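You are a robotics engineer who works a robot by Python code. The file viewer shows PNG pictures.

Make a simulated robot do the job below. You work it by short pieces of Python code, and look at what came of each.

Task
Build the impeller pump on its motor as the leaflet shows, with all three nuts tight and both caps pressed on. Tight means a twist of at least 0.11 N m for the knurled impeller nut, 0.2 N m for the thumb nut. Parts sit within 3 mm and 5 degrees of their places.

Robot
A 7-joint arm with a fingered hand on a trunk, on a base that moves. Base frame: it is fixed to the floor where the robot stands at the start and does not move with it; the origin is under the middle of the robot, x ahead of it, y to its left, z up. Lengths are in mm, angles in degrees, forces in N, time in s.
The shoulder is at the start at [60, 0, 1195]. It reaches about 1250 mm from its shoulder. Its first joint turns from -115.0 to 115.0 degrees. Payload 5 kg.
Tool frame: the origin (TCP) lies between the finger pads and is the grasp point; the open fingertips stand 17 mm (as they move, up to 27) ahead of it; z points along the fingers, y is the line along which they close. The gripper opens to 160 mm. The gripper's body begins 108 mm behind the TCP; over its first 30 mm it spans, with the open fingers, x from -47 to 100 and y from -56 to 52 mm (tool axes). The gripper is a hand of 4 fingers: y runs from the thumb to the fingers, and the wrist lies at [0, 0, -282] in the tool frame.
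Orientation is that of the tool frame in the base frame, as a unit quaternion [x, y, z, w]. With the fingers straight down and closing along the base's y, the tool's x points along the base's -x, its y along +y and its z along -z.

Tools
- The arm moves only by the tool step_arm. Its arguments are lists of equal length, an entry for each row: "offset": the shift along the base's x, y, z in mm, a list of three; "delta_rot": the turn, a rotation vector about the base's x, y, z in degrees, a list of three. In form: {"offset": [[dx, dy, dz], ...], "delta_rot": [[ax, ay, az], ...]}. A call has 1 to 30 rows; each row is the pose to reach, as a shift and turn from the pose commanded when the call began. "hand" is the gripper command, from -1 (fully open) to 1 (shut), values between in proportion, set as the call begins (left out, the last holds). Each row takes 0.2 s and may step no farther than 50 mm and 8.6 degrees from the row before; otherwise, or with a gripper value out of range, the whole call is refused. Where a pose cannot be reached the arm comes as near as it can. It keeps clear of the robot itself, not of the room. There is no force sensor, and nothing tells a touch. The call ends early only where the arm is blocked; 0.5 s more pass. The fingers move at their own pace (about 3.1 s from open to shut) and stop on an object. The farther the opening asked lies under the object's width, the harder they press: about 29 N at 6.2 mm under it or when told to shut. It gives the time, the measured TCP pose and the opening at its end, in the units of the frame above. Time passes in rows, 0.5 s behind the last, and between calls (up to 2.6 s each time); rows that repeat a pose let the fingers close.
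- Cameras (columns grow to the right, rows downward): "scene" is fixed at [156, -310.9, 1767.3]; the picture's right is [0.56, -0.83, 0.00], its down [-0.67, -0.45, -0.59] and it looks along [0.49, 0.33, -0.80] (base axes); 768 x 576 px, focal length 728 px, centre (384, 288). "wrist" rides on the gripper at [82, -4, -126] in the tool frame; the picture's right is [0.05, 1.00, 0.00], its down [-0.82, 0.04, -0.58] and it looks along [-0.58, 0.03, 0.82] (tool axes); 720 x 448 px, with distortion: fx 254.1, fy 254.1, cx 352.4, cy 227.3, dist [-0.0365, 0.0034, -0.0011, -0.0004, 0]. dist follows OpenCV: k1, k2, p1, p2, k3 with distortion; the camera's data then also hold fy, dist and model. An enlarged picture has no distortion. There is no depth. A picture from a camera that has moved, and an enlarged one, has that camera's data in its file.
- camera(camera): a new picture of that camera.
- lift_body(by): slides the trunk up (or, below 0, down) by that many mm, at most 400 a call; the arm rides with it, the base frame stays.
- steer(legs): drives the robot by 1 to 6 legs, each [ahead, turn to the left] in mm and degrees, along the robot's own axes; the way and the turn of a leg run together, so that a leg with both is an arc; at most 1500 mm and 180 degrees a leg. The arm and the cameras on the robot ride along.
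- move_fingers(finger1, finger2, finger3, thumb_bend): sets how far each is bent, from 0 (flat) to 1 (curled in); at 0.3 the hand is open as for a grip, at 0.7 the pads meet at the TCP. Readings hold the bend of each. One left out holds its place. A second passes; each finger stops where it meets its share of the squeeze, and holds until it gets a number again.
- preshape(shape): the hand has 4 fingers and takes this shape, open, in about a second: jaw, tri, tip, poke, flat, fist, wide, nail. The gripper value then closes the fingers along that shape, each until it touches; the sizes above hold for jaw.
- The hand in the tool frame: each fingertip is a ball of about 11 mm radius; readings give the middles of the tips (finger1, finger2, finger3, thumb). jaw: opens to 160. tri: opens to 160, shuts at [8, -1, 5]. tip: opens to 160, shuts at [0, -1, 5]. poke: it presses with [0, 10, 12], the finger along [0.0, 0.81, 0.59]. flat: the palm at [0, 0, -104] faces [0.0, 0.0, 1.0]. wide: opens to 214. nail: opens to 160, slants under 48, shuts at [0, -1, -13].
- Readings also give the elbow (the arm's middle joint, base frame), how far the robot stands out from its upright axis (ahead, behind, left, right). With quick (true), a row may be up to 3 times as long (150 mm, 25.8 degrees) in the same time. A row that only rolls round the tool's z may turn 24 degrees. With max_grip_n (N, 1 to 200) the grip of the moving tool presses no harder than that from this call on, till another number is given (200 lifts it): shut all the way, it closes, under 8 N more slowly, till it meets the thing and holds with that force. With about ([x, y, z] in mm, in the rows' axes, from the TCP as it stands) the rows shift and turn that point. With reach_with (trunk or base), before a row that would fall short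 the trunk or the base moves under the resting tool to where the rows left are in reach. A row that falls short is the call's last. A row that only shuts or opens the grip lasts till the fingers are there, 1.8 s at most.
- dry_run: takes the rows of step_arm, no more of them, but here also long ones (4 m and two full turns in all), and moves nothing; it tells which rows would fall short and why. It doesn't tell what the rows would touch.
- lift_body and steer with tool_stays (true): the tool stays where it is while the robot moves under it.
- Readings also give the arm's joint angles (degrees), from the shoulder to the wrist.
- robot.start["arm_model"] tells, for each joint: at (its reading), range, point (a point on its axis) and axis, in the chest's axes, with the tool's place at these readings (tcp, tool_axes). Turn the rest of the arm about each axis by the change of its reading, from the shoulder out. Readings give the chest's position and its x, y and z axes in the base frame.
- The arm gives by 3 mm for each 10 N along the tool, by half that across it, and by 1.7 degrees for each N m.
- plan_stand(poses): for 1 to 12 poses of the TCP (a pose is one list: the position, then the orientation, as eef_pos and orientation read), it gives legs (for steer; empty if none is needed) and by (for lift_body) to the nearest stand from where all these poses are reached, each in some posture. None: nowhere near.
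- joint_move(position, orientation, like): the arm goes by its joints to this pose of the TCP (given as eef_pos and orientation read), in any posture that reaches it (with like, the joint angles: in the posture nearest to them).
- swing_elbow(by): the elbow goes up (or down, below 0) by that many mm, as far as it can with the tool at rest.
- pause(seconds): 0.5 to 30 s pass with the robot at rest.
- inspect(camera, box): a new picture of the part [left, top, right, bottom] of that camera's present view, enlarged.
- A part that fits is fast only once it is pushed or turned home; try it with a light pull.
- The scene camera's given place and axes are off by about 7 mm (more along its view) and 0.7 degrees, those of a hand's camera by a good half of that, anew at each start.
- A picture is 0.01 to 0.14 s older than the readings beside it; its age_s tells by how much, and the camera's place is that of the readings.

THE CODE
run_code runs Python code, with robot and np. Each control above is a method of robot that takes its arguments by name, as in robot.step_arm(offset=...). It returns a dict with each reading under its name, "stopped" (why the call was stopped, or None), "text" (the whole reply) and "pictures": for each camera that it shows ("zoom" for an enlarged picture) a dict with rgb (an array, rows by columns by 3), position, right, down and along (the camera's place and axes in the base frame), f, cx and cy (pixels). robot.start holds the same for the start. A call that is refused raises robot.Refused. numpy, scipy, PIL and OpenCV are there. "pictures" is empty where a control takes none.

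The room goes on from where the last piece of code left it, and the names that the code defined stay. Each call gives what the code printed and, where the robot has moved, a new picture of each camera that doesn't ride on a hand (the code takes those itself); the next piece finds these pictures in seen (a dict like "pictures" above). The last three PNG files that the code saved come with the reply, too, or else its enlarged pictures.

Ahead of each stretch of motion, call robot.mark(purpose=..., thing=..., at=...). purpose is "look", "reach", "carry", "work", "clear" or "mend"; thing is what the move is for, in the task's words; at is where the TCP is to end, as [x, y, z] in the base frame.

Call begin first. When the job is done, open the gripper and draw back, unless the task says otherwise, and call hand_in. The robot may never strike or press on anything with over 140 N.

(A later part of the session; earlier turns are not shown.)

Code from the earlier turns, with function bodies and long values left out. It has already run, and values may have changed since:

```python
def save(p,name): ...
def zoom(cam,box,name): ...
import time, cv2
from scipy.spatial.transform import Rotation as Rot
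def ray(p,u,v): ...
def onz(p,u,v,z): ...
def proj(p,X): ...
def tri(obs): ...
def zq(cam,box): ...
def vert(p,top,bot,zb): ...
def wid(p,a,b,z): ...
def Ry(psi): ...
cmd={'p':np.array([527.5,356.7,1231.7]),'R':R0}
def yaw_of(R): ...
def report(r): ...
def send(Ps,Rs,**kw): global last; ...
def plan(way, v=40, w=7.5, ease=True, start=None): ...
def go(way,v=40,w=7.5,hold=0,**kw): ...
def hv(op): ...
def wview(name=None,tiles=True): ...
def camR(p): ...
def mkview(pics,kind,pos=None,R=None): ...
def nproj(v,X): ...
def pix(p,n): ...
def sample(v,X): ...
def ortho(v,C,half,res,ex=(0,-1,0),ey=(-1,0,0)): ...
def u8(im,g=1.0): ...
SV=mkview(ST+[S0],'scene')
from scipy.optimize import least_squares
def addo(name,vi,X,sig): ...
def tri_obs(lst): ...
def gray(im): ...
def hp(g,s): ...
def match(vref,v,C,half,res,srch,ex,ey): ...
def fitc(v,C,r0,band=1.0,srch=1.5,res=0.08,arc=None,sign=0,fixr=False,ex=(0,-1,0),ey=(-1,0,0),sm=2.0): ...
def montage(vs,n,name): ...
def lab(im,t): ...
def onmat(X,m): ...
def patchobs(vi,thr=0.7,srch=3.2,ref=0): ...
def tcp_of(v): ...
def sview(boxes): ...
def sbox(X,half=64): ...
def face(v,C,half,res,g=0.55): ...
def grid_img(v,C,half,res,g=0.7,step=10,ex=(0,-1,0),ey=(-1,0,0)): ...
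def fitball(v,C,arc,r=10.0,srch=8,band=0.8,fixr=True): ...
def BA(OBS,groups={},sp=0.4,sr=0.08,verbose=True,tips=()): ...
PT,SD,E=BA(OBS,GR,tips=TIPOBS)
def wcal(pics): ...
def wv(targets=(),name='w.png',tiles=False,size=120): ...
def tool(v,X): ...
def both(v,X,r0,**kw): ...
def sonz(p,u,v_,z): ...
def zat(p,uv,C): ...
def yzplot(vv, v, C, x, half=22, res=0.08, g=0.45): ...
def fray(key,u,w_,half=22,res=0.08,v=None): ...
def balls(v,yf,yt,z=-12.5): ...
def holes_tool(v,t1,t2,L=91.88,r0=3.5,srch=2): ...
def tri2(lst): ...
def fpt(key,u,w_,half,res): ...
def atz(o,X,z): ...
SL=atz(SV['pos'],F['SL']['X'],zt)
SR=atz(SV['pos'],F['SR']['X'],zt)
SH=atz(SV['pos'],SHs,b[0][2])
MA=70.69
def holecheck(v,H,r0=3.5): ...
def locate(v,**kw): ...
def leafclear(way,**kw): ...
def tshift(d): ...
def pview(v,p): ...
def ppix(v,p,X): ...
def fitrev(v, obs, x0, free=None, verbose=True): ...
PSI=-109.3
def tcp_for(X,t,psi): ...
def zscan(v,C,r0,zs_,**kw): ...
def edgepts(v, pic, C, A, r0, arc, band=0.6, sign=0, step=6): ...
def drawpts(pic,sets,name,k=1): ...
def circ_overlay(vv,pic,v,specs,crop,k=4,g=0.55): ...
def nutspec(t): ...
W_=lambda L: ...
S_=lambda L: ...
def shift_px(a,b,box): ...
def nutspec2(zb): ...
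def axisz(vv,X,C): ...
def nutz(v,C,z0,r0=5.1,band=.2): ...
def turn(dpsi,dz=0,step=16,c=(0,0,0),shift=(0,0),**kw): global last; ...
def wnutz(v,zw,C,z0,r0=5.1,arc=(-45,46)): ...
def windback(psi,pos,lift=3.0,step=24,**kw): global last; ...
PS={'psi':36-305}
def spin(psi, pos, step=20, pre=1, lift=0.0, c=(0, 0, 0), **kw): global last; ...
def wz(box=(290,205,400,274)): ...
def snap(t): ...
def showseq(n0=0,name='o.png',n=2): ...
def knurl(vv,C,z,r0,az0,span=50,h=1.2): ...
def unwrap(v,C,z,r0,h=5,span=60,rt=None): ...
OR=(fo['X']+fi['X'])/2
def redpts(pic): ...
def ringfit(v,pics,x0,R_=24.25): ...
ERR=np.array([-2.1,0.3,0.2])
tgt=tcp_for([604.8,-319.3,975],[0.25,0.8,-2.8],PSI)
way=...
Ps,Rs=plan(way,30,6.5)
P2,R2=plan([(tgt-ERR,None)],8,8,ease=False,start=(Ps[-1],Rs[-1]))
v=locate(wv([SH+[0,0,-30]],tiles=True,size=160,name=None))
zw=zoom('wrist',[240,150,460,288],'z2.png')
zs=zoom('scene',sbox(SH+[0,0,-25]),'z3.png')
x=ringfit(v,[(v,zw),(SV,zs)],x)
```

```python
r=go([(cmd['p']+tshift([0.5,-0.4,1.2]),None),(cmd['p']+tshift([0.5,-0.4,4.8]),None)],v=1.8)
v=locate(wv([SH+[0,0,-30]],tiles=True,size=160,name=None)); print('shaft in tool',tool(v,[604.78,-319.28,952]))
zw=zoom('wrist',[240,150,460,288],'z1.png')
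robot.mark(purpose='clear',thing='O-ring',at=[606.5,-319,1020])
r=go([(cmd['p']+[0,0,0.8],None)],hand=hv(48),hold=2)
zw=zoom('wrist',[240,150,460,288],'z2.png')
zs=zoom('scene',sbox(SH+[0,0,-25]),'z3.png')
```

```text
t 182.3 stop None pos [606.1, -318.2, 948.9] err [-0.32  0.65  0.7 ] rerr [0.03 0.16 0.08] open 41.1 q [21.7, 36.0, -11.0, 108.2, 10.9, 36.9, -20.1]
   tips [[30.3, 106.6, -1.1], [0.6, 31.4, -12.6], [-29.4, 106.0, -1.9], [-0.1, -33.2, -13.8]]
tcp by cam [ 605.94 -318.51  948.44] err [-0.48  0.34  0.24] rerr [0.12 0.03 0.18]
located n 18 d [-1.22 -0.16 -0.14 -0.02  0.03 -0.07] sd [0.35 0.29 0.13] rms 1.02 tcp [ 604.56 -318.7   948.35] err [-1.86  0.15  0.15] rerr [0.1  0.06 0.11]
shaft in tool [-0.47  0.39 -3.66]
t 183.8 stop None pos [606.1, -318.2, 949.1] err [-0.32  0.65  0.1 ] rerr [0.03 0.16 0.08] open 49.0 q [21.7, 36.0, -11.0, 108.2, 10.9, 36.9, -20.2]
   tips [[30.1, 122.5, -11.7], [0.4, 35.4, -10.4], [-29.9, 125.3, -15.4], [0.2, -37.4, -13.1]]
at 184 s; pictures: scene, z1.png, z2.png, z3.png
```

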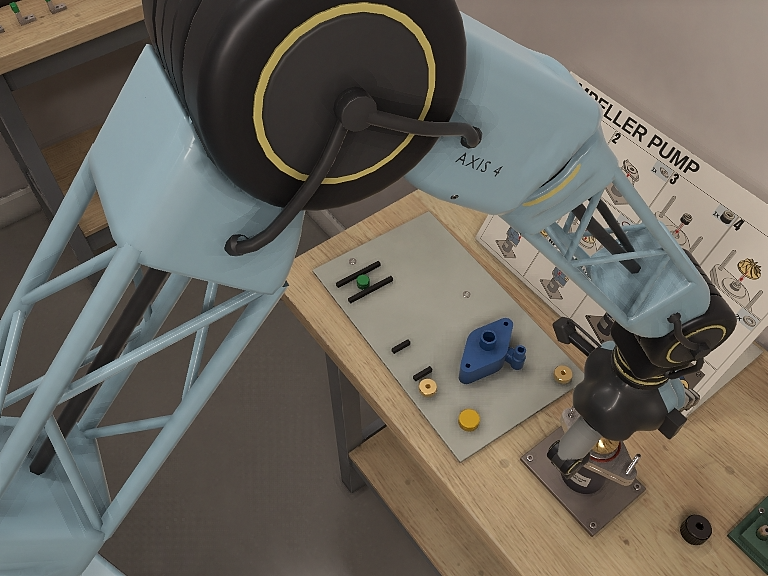

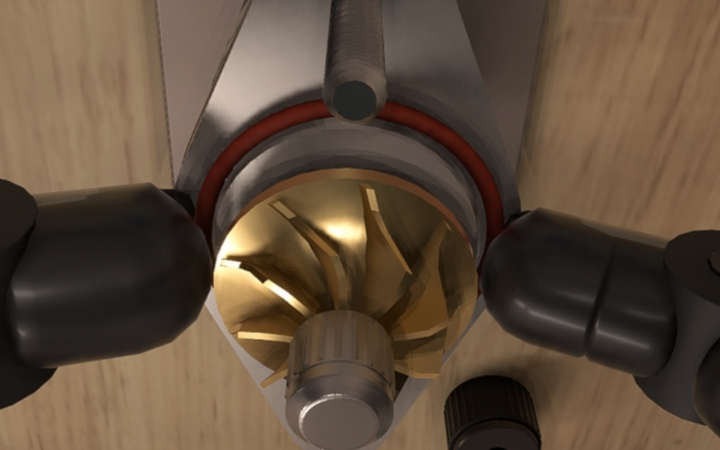

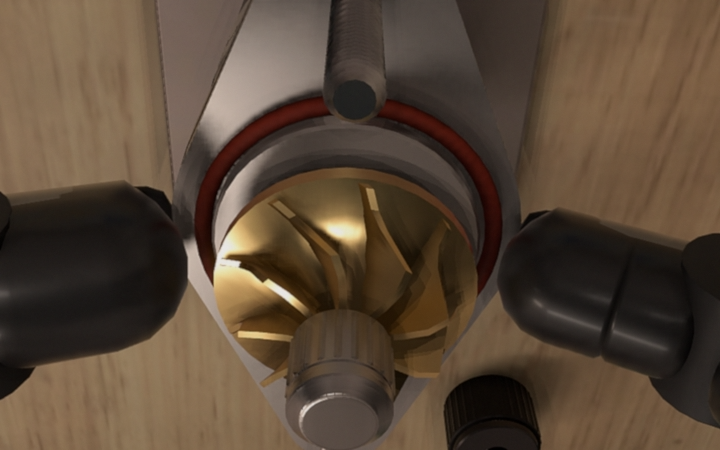

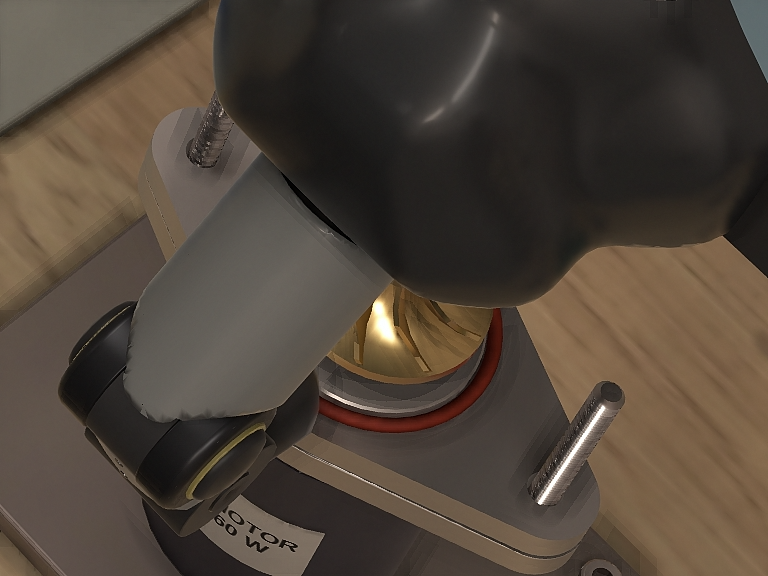

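```python
r=go([([606.5,-319,1005],None),([612,-300,1030],Ry(-104))],v=25)
v=locate(wv([SH+[0,0,-30]],tiles=True,name=None))
zs=zoom('scene',sbox(SH+[0,0,-25]),'z3.png')
u=pix(v['pics'][-1],nproj(v,SH+[0,0,-30])[0]); zw=zoom('wrist',[u[0][0]-60,u[1][0]-38,u[0][0]+60,u[1][0]+38],'z2.png')
ims=[]
for vv in (v,sview([sbox(SH+[0,0,-30])])):
    im=grid_img(vv,np.array([604.8,-319.3,950.7]),32,0.1,0.55); cv2.circle(im,(320,320),259,(0,255,0),1); ims.append(im)
montage(ims,2,'o.png')
```

```text
t 185.5 stop None pos [610.3, -300.3, 1028.9] err [-1.7 -0.3 -1.1] rerr [ 0.23 -0.11  0.19] open 49.0 q [19.1, 29.0, -12.1, 107.5, 8.7, 44.4, -22.1]
   tips [[30.2, 115.8, -7.1], [0.4, 35.4, -10.4], [-29.9, 125.3, -15.4], [0.2, -37.4, -13.1]]
tcp by cam [ 610.3  -300.26 1030.17] err [-1.7  -0.26  0.17] rerr [ 0.18 -0.26  0.13]
located n 27 d [-0.52  1.2  -0.    0.    0.06  0.04] sd [0.4  0.32 0.16] rms 0.74 tcp [ 609.71 -299.07 1030.19] err [-2.29  0.93  0.19] rerr [ 0.19 -0.2   0.18]
at 186 s; pictures: scene, z3.png, z2.png, o.png
```

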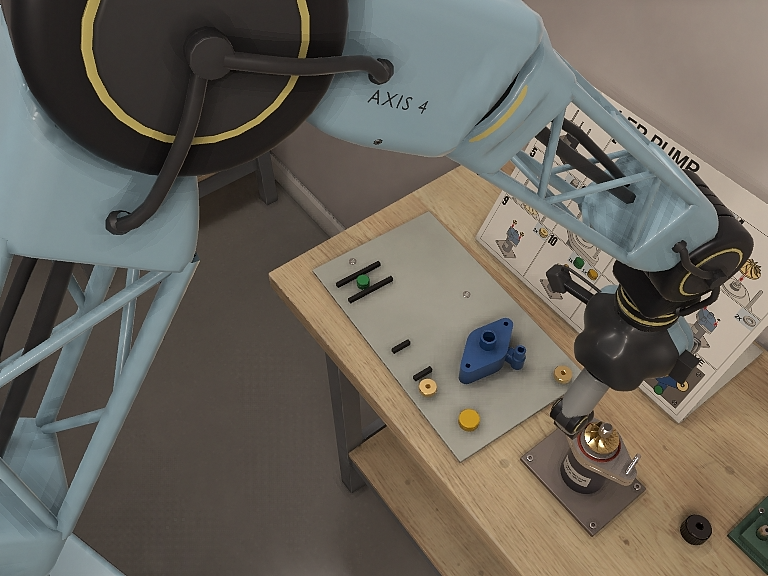

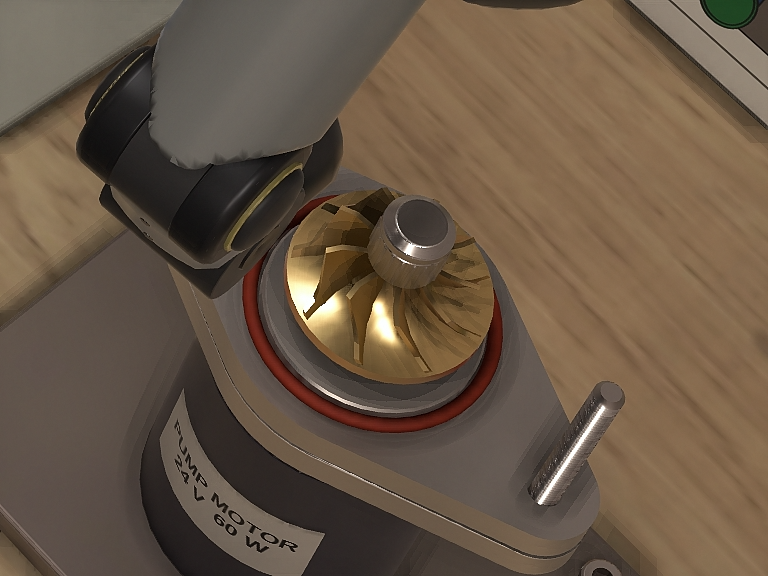

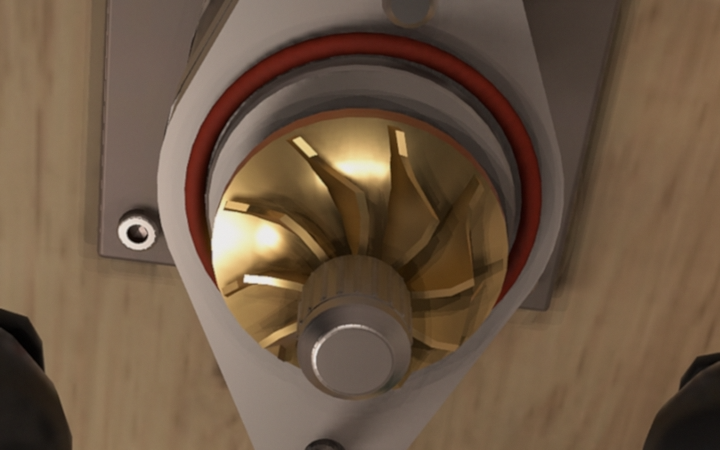

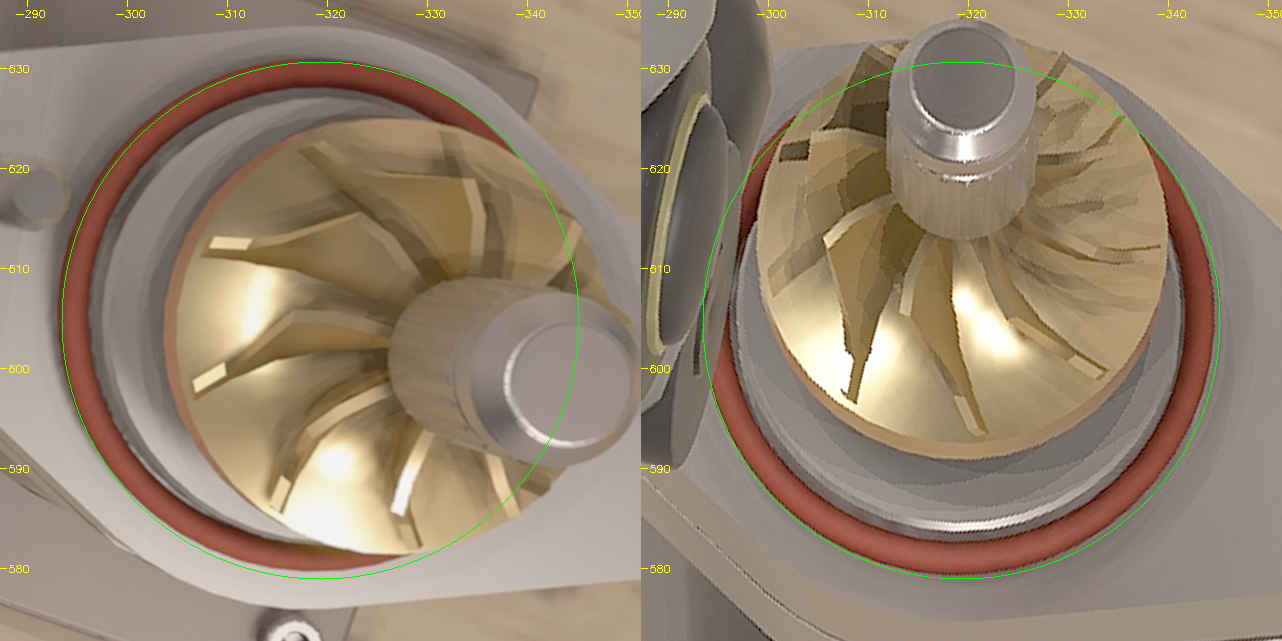

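```python
HC=(PT['hf']+PT['hn'])/2
robot.mark(purpose='reach',thing='pump housing',at=[float(HC[0]),float(HC[1]),884.5])
last=robot.preshape(shape='jaw'); report(last)
way=[([660,-190,1005],Ry(-55)),(np.r_[HC[:2]+[1.2,0.2],955],Ry(-21)),(np.r_[HC[:2]+[1.2,0.2],922],Ry(-20))]
r=go(way,v=30,w=7.5,hand=hv(74)); PS['psi']=-20
v=locate(wv([PT['hf'],PT['hn']],tiles=True))
Hh=[]
for k in ('hn','hf'):
    f=fitc(v,PT[k],3.5,band=.3,srch=2,sign=1); print(k,f['X']-PT[k],f['r'],tool(v,f['X']))
print('outlet',tool(v,PT['outl']))
zs=zoom('scene',sbox(HC),'z3.png')
```

```text
t 186.4 stop None pos [610.3, -300.2, 1028.7] err [-1.7 -0.2 -1.3] rerr [ 0.32 -0.04  0.03] open 159.3 q [19.1, 29.0, -12.1, 107.5, 8.8, 44.5, -22.1]
   tips [[30.3, 90.5, 5.6], [-0.3, 86.9, 8.8], [-30.2, 91.8, 5.7], [-0.5, -88.6, 6.2]]
t 190.0 stop None pos [690.4, -125.5, 921.6] err [-1.16  1.24 -0.4 ] rerr [0.36 0.05 0.08] open 74.7 q [18.4, 39.0, 9.1, 106.7, -9.4, 35.2, -73.6]
   tips [[30.1, 47.5, 5.9], [0.0, 48.6, 5.6], [-29.8, 46.7, 5.9], [0.0, -50.8, 5.2]]
tcp by cam [ 690.26 -126.29  921.51] err [-1.3   0.45 -0.49] rerr [ 0.38  0.02 -0.03]
located n 19 d [-0.55 -0.16  0.85  0.    0.01  0.06] sd [0.27 0.18 0.29] rms 0.68 tcp [ 689.71 -126.36  922.35] err [-1.85  0.38  0.35] rerr [0.38 0.03 0.03]
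hn [-0.15 -0.04  0.  ] 3.552609804293894 [ 43.99 -10.89  31.34]
hf [-0.06 -0.05  0.  ] 3.5102699093710195 [-45.63   9.7   31.23]
outlet [-26.26 -39.75  19.45]
at 190 s; pictures: scene, w.png, z3.png
```

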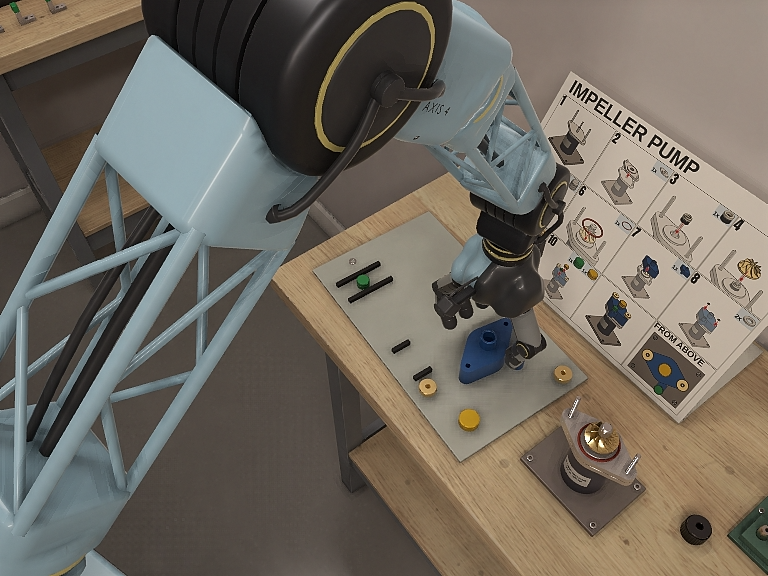

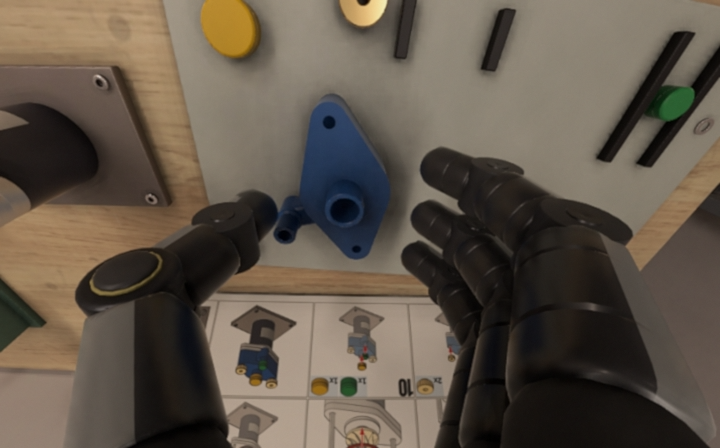

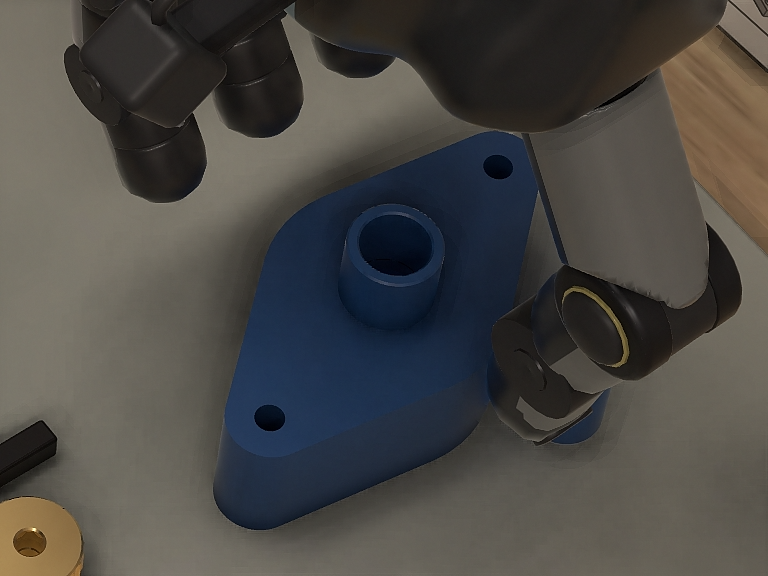

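```python
r=go([(cmd['p']+tshift([-0.5,-0.3,37.5]),None)],v=12)
r=go([(cmd['p'],None)],hand=1,max_grip_n=25,hold=2)
v=locate(wv([PT['hf'],PT['hn']],tiles=True))
HT=[]
for k in ('hn','hf'):
    f=fitc(v,PT[k],3.5,band=.3,srch=2.5,sign=1); print(k,f['X']-PT[k],f['r'],tool(v,f['X'])); HT.append(tool(v,f['X']))
zs=zoom('scene',sbox(HC),'z3.png')
```

```text
t 191.5 stop None pos [691.9, -126.4, 885.0] err [-0.03  0.79  0.5 ] rerr [0.36 0.05 0.08] open 74.7 q [18.0, 42.3, 8.4, 106.6, -10.2, 31.9, -73.0]
   tips [[30.1, 47.5, 5.9], [0.0, 48.6, 5.6], [-29.8, 46.7, 5.9], [0.0, -50.8, 5.2]]
t 193.5 stop None pos [692.0, -126.2, 884.6] err [0.07 0.99 0.1 ] rerr [0.36 0.05 0.08] open 48.9 q [18.0, 42.4, 8.4, 106.6, -10.2, 31.8, -73.0]
   tips [[30.5, 22.2, 6.4], [-0.5, 38.5, 7.4], [-30.7, 34.2, 5.8], [-0.2, -41.4, 3.5]]
tcp by cam [ 691.32 -126.67  885.05] err [-0.61  0.52  0.55] rerr [ 0.44 -0.1  -0.04]
located n 13 d [-1.43  0.04 -0.5  -0.05  0.05  0.02] sd [0.24 0.21 0.32] rms 0.54 tcp [ 689.78 -126.73  884.5 ] err [-2.15  0.46  0.  ] rerr [ 0.39 -0.05 -0.02]
hn [-0.15  0.09  0.  ] 3.5507741585093973 [ 44.33 -10.24  -6.56]
hf [-0.16 -0.46  0.  ] 3.5230195018588146 [-45.37   9.87  -6.56]
at 193 s; pictures: scene, w.png, z3.png
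```

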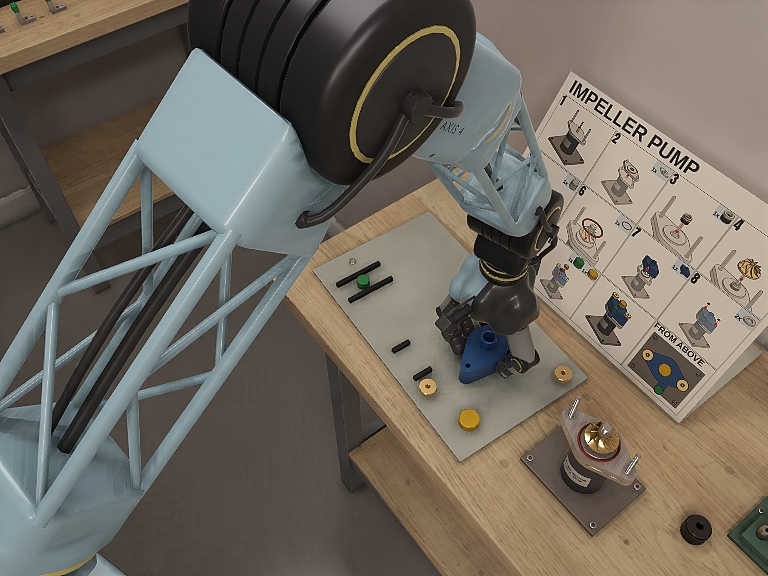

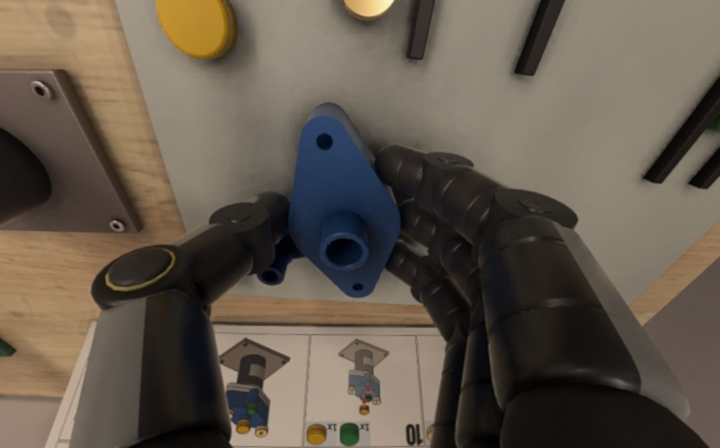

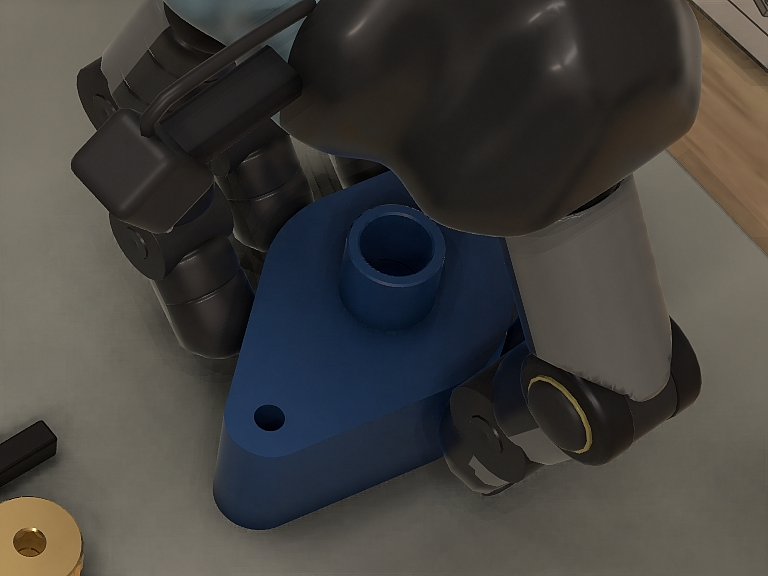

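```python
robot.mark(purpose='carry',thing='pump housing',at=[605,-319,977])
HM={k:PT[k]-HC for k in ('hn','hf','inl','outl')}; HR={'hn':3.5,'hf':3.5,'inl':8.4,'outl':4.43}
HPOSE=[v['T'].inv()*Rot.from_euler('z',-0.35,degrees=True),tool(v,HC+[-0.15,-0.18,0])]
def housefit(v,use_scene=('hn','hf','inl','outl'),use_w=('hn','hf','inl','outl')):
    Rg,tg=HPOSE; obs=[]; vs=[]
    C0=v['P']+v['T'].apply(tg); sv=sview([sbox(C0)])
    for k in HM:
        X=v['P']+v['T'].apply(tg+Rg.apply(HM[k]))
        for nm,vv,use in (('w',v,use_w),('s',sv,use_scene)):
            if k not in use: continue
            f=fitc(vv,X,HR[k],band=.25,srch=2.5,sign=1); vs.append(lab(f['vis'],f"{k} {nm} r{f['r']:.2f} s{f['s']:.2f}"))
            if f['s']>0.25 and abs(f['r']-HR[k])<0.35: d=f['X']-vv['pos']; obs.append((k,vv['pos'],d/np.linalg.norm(d),0.08 if nm=='w' else 0.25))
    def pose(x): return Rot.from_rotvec(x[3:],degrees=True)*Rg,tg+x[:3]
    def f(x):
        A,t=pose(x); return np.concatenate([np.cross(v['P']+v['T'].apply(t+A.apply(HM[k]))-o,d)/s for k,o,d,s in obs]+[x[:3]/2,x[3:]/3])
    s=least_squares(f,np.zeros(6)); A,t=pose(s.x); HPOSE[:]=[A,t]; montage(vs,4,'o.png')
    Aw=v['T']*A; up=Aw.apply([0,0,1]); d=Aw.apply(HM['hn']-HM['hf'])
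    bot=[v['P']+v['T'].apply(t+A.apply(HM[k]+[0,0,-34])) for k in ('hn','hf')]
    print('n',len(obs),'rms %.2f'%np.sqrt((s.fun[:-6]**2).mean()),'change',s.x,'centre(tool)',t,'up',np.degrees(up[:2]),'az %.2f'%np.degrees(np.arctan2(d[1],d[0])),'bottom-stud',bot[0]-SL,bot[1]-SR)
    return Aw,bot
r=go([(cmd['p']+[0,0,32],None)],v=10)
v=locate(wv([PT['hf']+[0,0,32],PT['hn']+[0,0,32],PT['inl']+[0,0,32],PT['outl']+[0,0,32]],tiles=True))
Aw,bot=housefit(v,use_scene=('hn','inl'))
```

```text
t 195.4 stop None pos [691.5, -127.5, 917.2] err [-0.43 -0.31  0.7 ] rerr [0.36 0.05 0.08] open 46.0 q [18.6, 39.5, 9.2, 106.6, -9.7, 34.8, -73.4]
   tips [[29.4, 21.9, 6.0], [0.4, 36.2, 6.2], [-30.0, 31.4, 6.1], [0.6, -37.6, 5.0]]
tcp by cam [ 689.9  -127.92  916.92] err [-2.03 -0.73  0.42] rerr [ 0.42  0.   -0.04]
located n 17 d [ 0.36  0.51  0.11  0.02 -0.    0.04] sd [0.26 0.18 0.29] rms 0.72 tcp [ 690.28 -127.33  917.03] err [-1.65 -0.13  0.53] rerr [ 0.44  0.   -0.  ]
n 6 rms 0.23 change [ 0.    0.51 -0.14  0.47  0.26 -0.7 ] centre(tool) [-0.52  0.33 -6.7 ] up [0.44 0.31] az 173.33 bottom-stud [  25.1   153.7  -105.69] [ 146.77  229.88 -106.34]
at 195 s; pictures: scene, w.png, o.png
```

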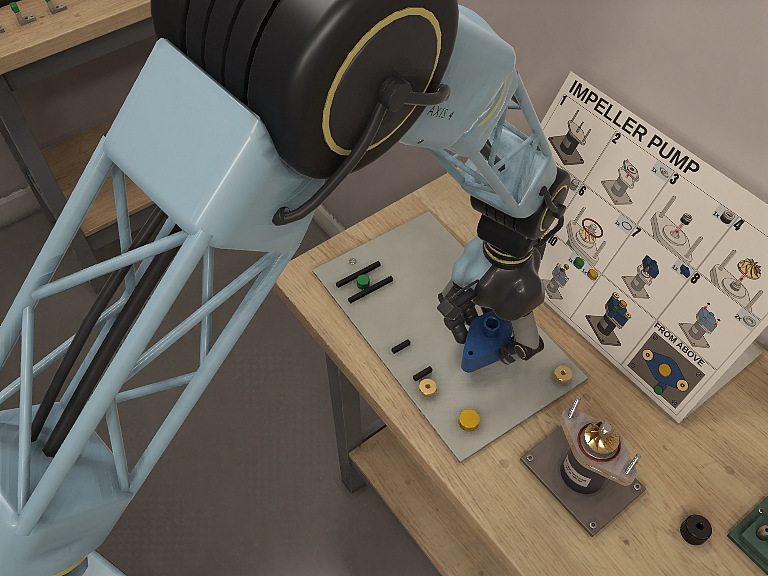

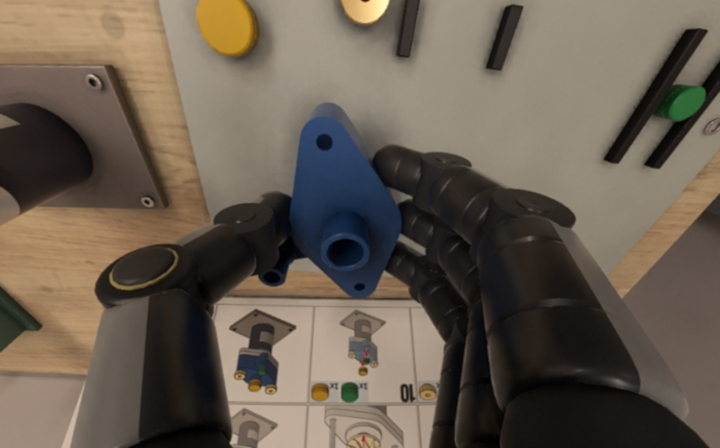

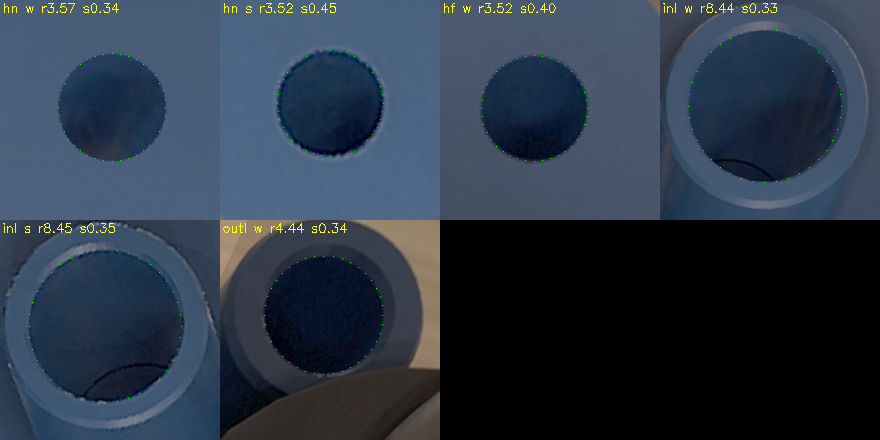

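```python
d=HM['hn']-HM['hf']; az0=np.degrees(np.arctan2(d[1],d[0])); At=Rot.from_euler('z',MA-az0,degrees=True)
def house_target(zb):
    A,t=HPOSE; T=At*A.inv(); return np.array([604.72,-319.24,zb+34])-T.apply(t),T
Pt,Tt=house_target(999); print(Pt,yaw_of(Tt),(Tt*Ry(yaw_of(Tt)).inv()).as_rotvec(degrees=True), 'outlet ->',np.array([604.7,-319.2,0])+At.apply(HM['outl']))
Tc=Rot.from_rotvec([-0.05,0,0],degrees=True)*Tt
way=[([680,-140,990],Ry(-38)),([630,-240,1048],Ry(-95)),(Pt-ERR+[2,8,18],Rot.from_euler('z',2,degrees=True)*Tc),(Pt-ERR,Tc)]
print(leafclear(way))
r=go(way,v=28,w=6.5)
C=v['P']; v=locate(wv([Pt+Tt.apply(HPOSE[1]+HPOSE[0].apply(HM[k])) for k in HM],tiles=True))
Aw,bot=housefit(v)
zs=zoom('scene',sbox(SH+[0,0,25]),'z3.png')
```

```text
[ 604.79 -318.69 1026.29] -122.63936118722711 [-0.59 -0.63 -0.  ] outlet -> [ 557.9  -319.7    11.52]
106.4
t 199.5 stop None pos [607.6, -318.9, 1025.8] err [ 0.71  0.09 -0.29] rerr [-0.14 -0.32 -0.13] open 46.0 q [16.9, 29.7, -16.8, 107.7, 11.7, 43.1, -7.2]
   tips [[29.4, 21.9, 6.0], [0.4, 36.2, 6.2], [-30.0, 31.4, 6.1], [0.6, -37.6, 5.0]]
tcp by cam [ 607.06 -318.82 1025.16] err [ 0.17  0.17 -0.93] rerr [-0.21 -0.25 -0.08]
located n 16 d [-1.39  0.4   0.57 -0.01  0.06 -0.05] sd [0.45 0.36 0.15] rms 0.60 tcp [ 605.48 -318.42 1025.79] err [-1.41  0.56 -0.3 ] rerr [-0.22 -0.19 -0.13]
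n 6 rms 0.19 change [-0.01  0.03  0.05  0.01  0.05 -0.09] centre(tool) [-0.53  0.36 -6.65] up [-0.21  0.23] az 70.65 bottom-stud [0.84 0.02 2.59] [0.83 0.2  2.81]
at 200 s; pictures: scene, w.png, o.png, z3.png
```

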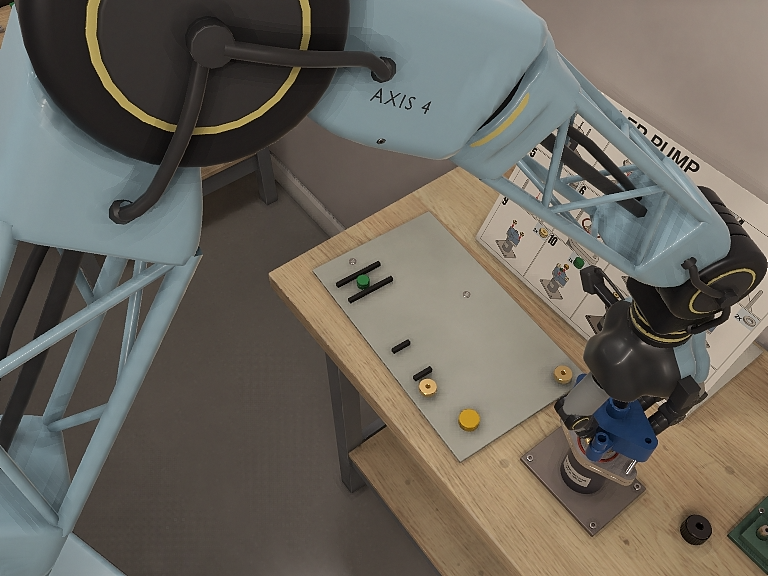

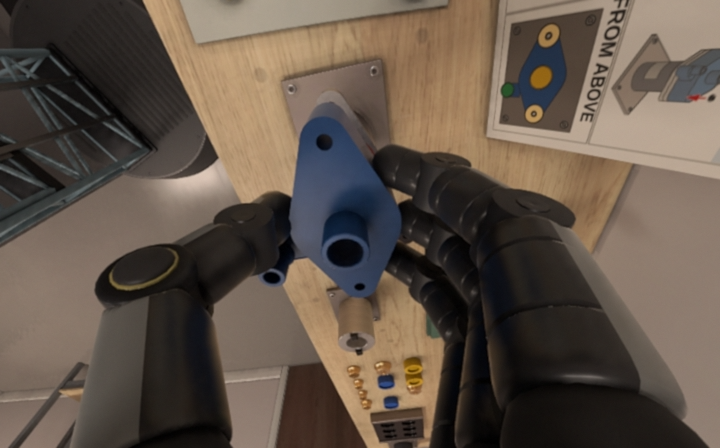

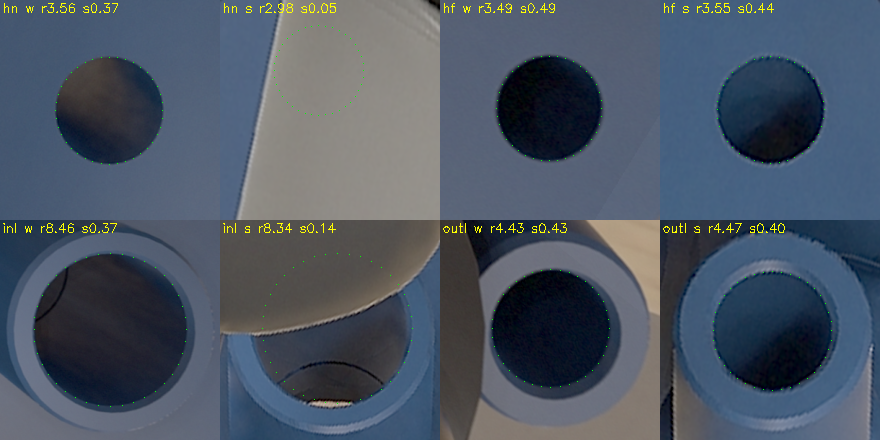

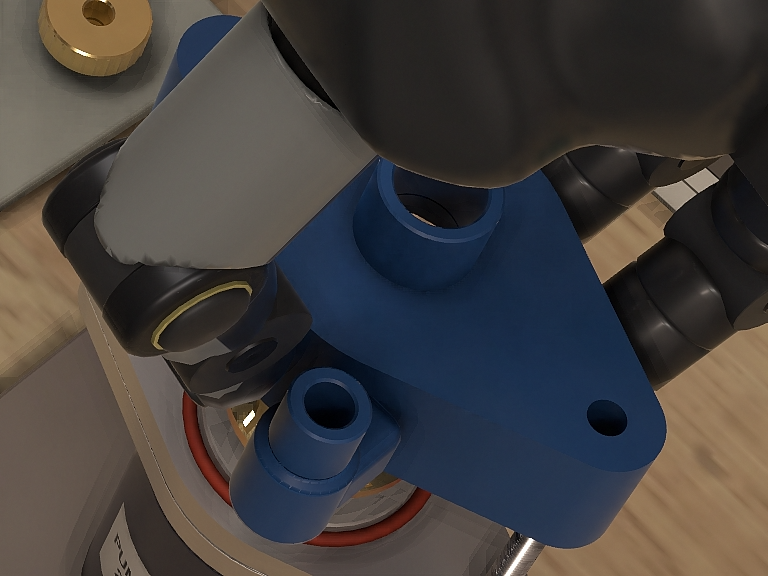

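```python
def hv_(): 
    P_=cmd['p']+ERR; return locate(wv([P_+cmd['R'].apply(HPOSE[1]+HPOSE[0].apply(HM[k])) for k in HM],tiles=True,name=None))
p0=cmd['p'].copy()
r=go([(p0+[-0.7,-0.1,-1.5],None),(p0+[-0.7,-0.1,-9],None)],v=2.5)
v=hv_(); Aw,bot=housefit(v,use_scene=('hf','outl'))
zs=zoom('scene',sbox(SH+[0,0,15]),'z3.png')
```

```text
t 200.9 stop None pos [606.0, -318.8, 1016.8] err [-0.19  0.29 -0.29] rerr [-0.2  -0.22  0.03] open 46.0 q [17.1, 30.3, -16.5, 108.0, 11.9, 42.2, -7.5]
   tips [[29.4, 21.9, 6.0], [0.4, 36.2, 6.2], [-30.0, 31.4, 6.1], [0.6, -37.6, 5.0]]
tcp by cam [ 605.79 -319.9  1016.51] err [-0.41 -0.81 -0.59] rerr [-0.24 -0.38 -0.05]
located n 17 d [-1.    1.71  0.49 -0.02  0.17  0.07] sd [0.43 0.35 0.15] rms 0.75 tcp [ 604.51 -318.29 1017.14] err [-1.69  0.8   0.05] rerr [-0.26 -0.21  0.01]
n 6 rms 0.17 change [ 0.09  0.03 -0.08  0.03  0.04 -0.01] centre(tool) [-0.45  0.39 -6.72] up [-0.23  0.21] az 70.80 bottom-stud [-0.17  0.28 -5.96] [ 0.05  0.37 -5.78]
at 201 s; pictures: scene, o.png, z3.png
```

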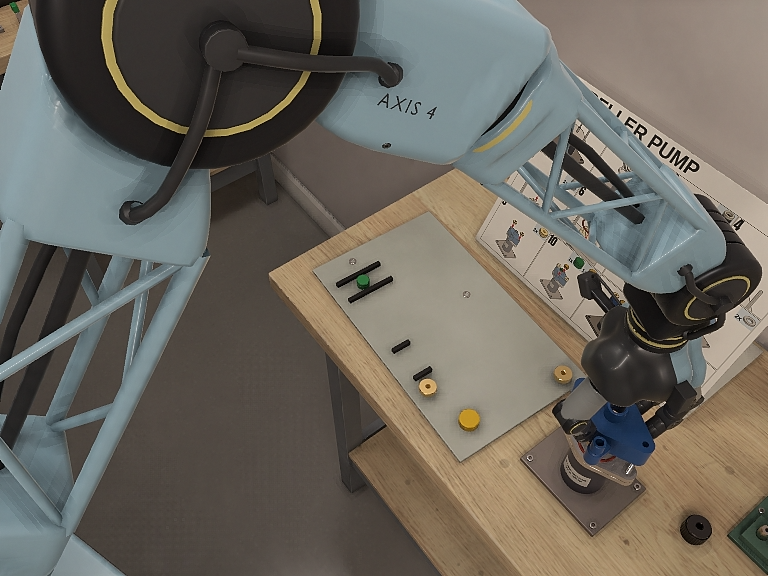

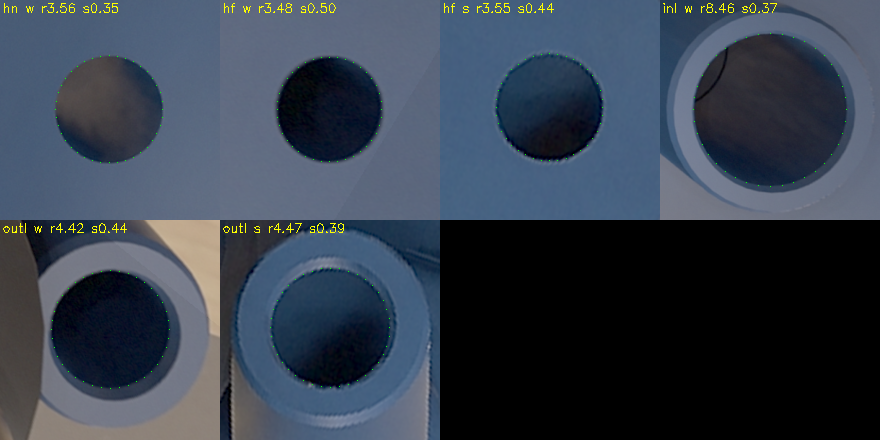

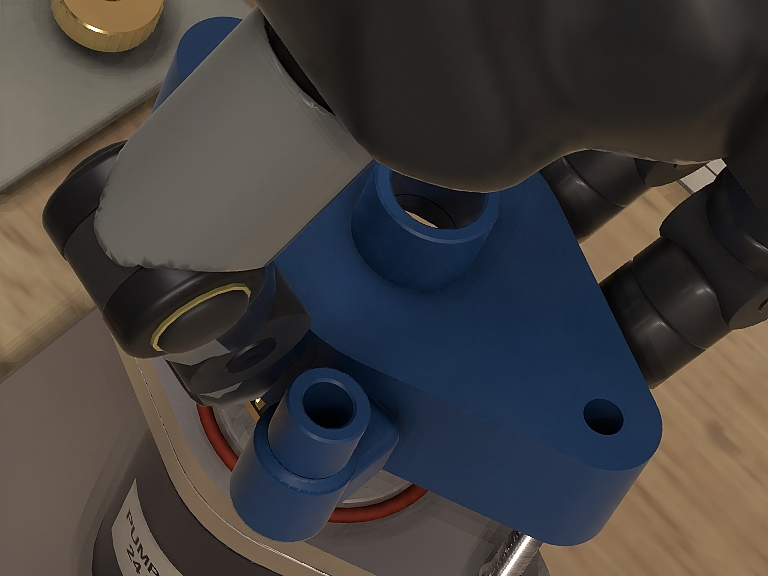

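```python
r=go([(cmd['p']+[0.1,-0.3,-34],Rot.from_rotvec([0.15,0.15,0],degrees=True)*cmd['R'])],v=6)
v=hv_(); Aw,bot=housefit(v,use_scene=('outl',),use_w=('inl','outl','hn','hf'))
zs=zoom('scene',sbox(SH+[0,0,-10]),'z3.png')
```

```text
t 202.8 stop None pos [606.1, -319.1, 983.2] err [-0.19  0.29  0.11] rerr [ 0.1   0.   -0.13] open 46.0 q [18.2, 33.1, -15.4, 108.4, 13.1, 39.4, -8.6]
   tips [[29.4, 21.9, 6.0], [0.4, 36.2, 6.2], [-30.0, 31.4, 6.1], [0.6, -37.6, 5.0]]
tcp by cam [ 604.92 -320.32  983.13] err [-1.38 -0.93  0.03] rerr [-0.04 -0.15 -0.09]
located n 15 d [-0.41  0.95  0.1   0.03  0.05  0.07] sd [0.42 0.32 0.13] rms 0.64 tcp [ 604.49 -319.35  983.22] err [-1.8   0.04  0.12] rerr [-0.01 -0.11 -0.02]
n 3 rms 0.23 change [ 0.01 -0.02 -0.01 -0.07 -0.01 -0.15] centre(tool) [-0.43  0.37 -6.73] up [-0.02 -0.15] az 70.92 bottom-stud [ -0.38  -0.57 -39.66] [  0.02  -0.54 -39.91]
at 203 s; pictures: scene, o.png, z3.png
```

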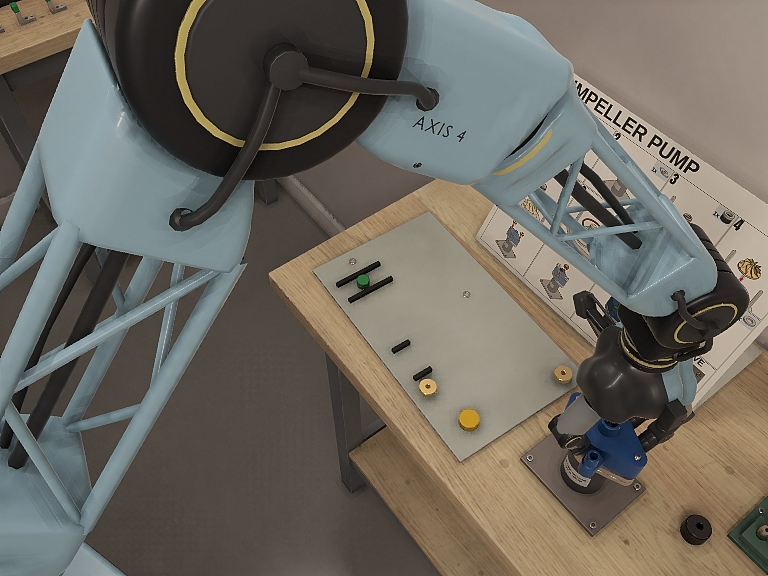

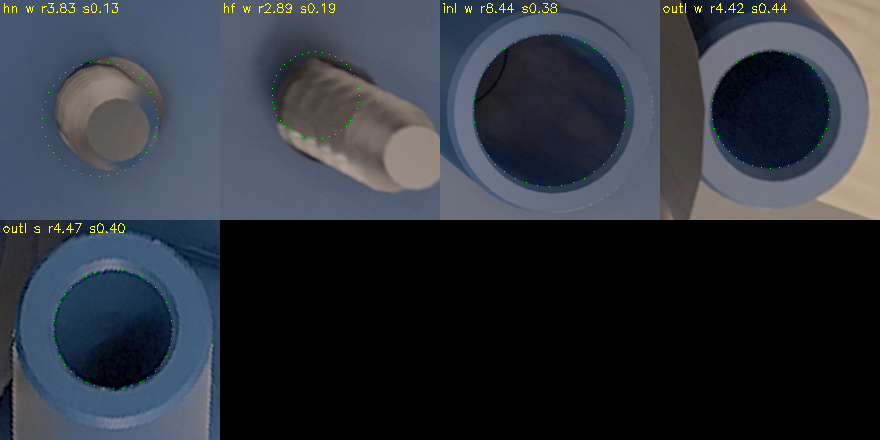

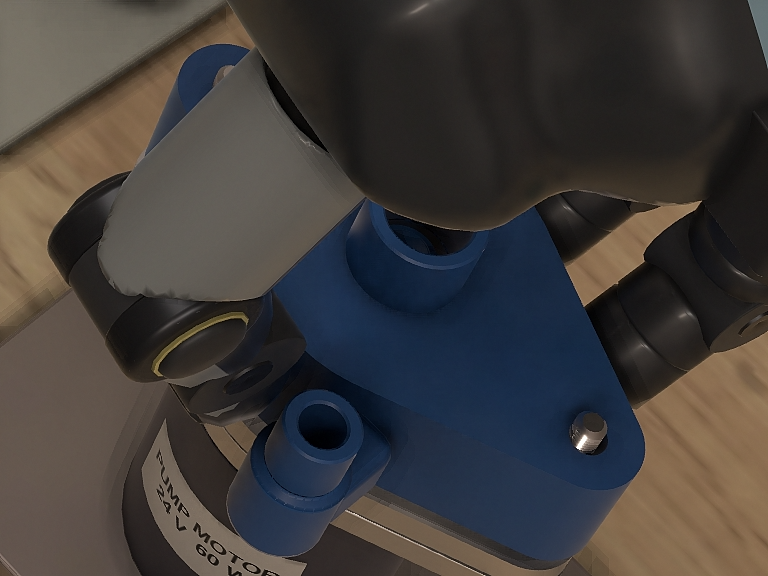

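```python
r=go([(cmd['p']+[0.15,0.4,-10],None)],v=3)
v=hv_(); Aw,bot=housefit(v,use_scene=('outl',),use_w=('inl','outl'))
zs=zoom('scene',sbox(SH+[0,0,-15]),'z3.png')
```

```text
t 204.3 stop None pos [605.8, -318.7, 975.3] err [-0.64  0.29  2.21] rerr [ 0.06 -0.15 -0.13] open 44.2 q [18.4, 33.7, -15.1, 108.6, 13.4, 38.5, -8.8]
   tips [[30.4, 20.7, 6.6], [-0.2, 35.0, 6.3], [-30.3, 30.5, 6.4], [0.2, -36.1, 3.5]]
tcp by cam [ 605.27 -318.93  974.44] err [-1.18  0.06  1.34] rerr [ 0.04 -0.28 -0.12]
located n 14 d [-1.2   0.67  0.92 -0.01  0.09  0.07] sd [0.41 0.34 0.14] rms 0.71 tcp [ 603.97 -318.31  975.43] err [-2.48  0.68  2.33] rerr [ 0.03 -0.2  -0.05]
n 3 rms 0.03 change [ 0.09  0.07 -0.64  0.08 -0.13 -0.22] centre(tool) [-0.34  0.44 -7.37] up [ 0.03 -0.12] az 71.11 bottom-stud [ -0.98   0.54 -46.85] [ -0.3    0.47 -47.03]
at 204 s; pictures: scene, o.png, z3.png
```

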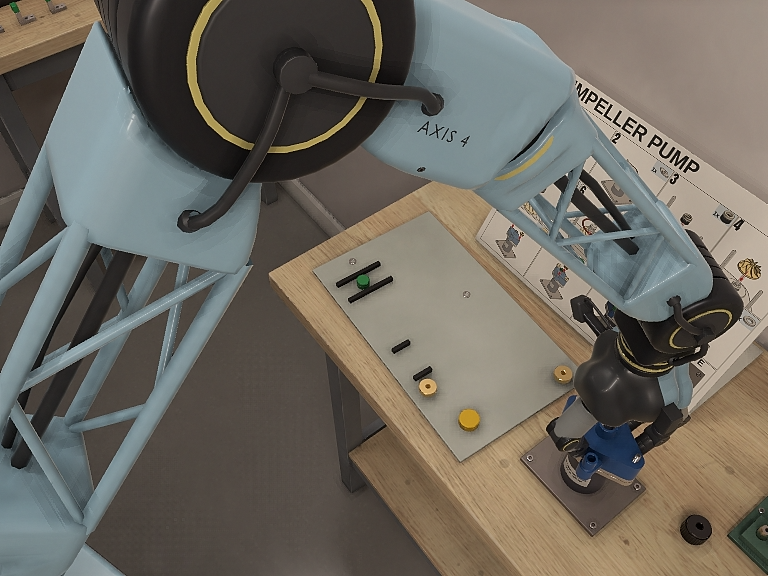

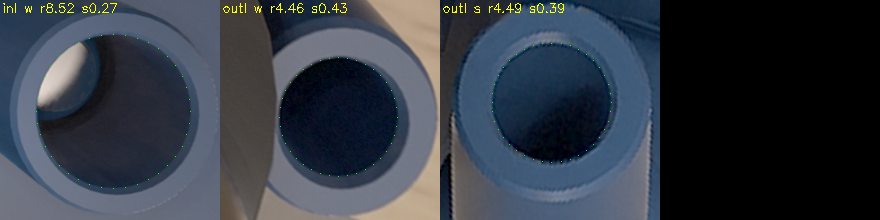

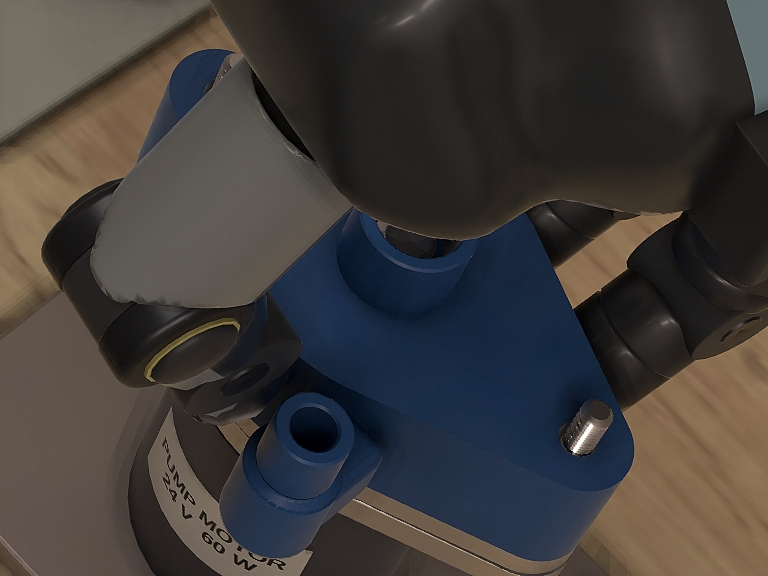

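```python
robot.mark(purpose='clear',thing='pump housing',at=[606.5,-319,1040])
r=go([(cmd['p']+[0,0,2.3],None)],hand=hv(76),hold=4)
r=go([(np.r_[cmd['p'][:2],1022],None),([615,-295,1050],Ry(-114))],v=25)
v=locate(wv([SL,SR,SH],tiles=True))
sv=sview([sbox(SH)])
INL=np.array([604.5,-319.2,1002.3]); OUT=np.array([557.7,-319.8,994.3])
for nm,X,r0 in (('inlet',INL,8.4),('outlet',OUT,4.43)):
    Y,g,a,b=both(v,X,r0,band=.25,srch=2,sign=1); print(nm,Y,g,a['s'],b['s'],a['X'],b['X'])
zs=zoom('scene',sbox(SH+[0,0,-10]),'z3.png')
```

```text
t 205.8 stop None pos [606.0, -318.8, 975.4] err [-0.44  0.19  0.01] rerr [ 0.1   0.   -0.13] open 76.8 q [18.3, 33.7, -15.2, 108.6, 13.3, 38.6, -8.7]
   tips [[29.8, 48.4, 6.9], [-0.1, 50.1, 6.5], [-29.6, 48.0, 6.4], [0.3, -52.3, 3.9]]
t 207.5 stop None pos [613.4, -295.0, 1048.7] err [-1.6  0.  -1.3] rerr [-0.19 -0.12  0.08] open 75.9 q [16.5, 27.5, -14.6, 107.2, 9.2, 46.2, -12.0]
   tips [[29.8, 48.4, 6.9], [0.1, 48.8, 6.4], [-29.6, 48.0, 6.4], [0.3, -50.6, 3.7]]
tcp by cam [ 613.45 -295.49 1050.18] err [-1.55 -0.49  0.18] rerr [-0.16 -0.26  0.2 ]
located n 24 d [-1.56  0.74  0.16 -0.05  0.11 -0.02] sd [0.48 0.37 0.16] rms 1.09 tcp [ 611.61 -294.84 1050.46] err [-3.39  0.16  0.46] rerr [-0.21 -0.15  0.18]
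inlet [ 604.12 -318.86 1002.26] 0.19565178110900636 0.23215115343535744 0.26779452074806837 [ 604.18 -318.93 1002.3 ] [ 604.03 -318.78 1002.3 ]
outlet [ 557.38 -319.66  994.38] 0.0565235248505749 0.4245594467599002 0.4112998783549783 [ 557.35 -319.73  994.3 ] [ 557.41 -319.64  994.3 ]
at 208 s; pictures: scene, w.png, z3.png
```

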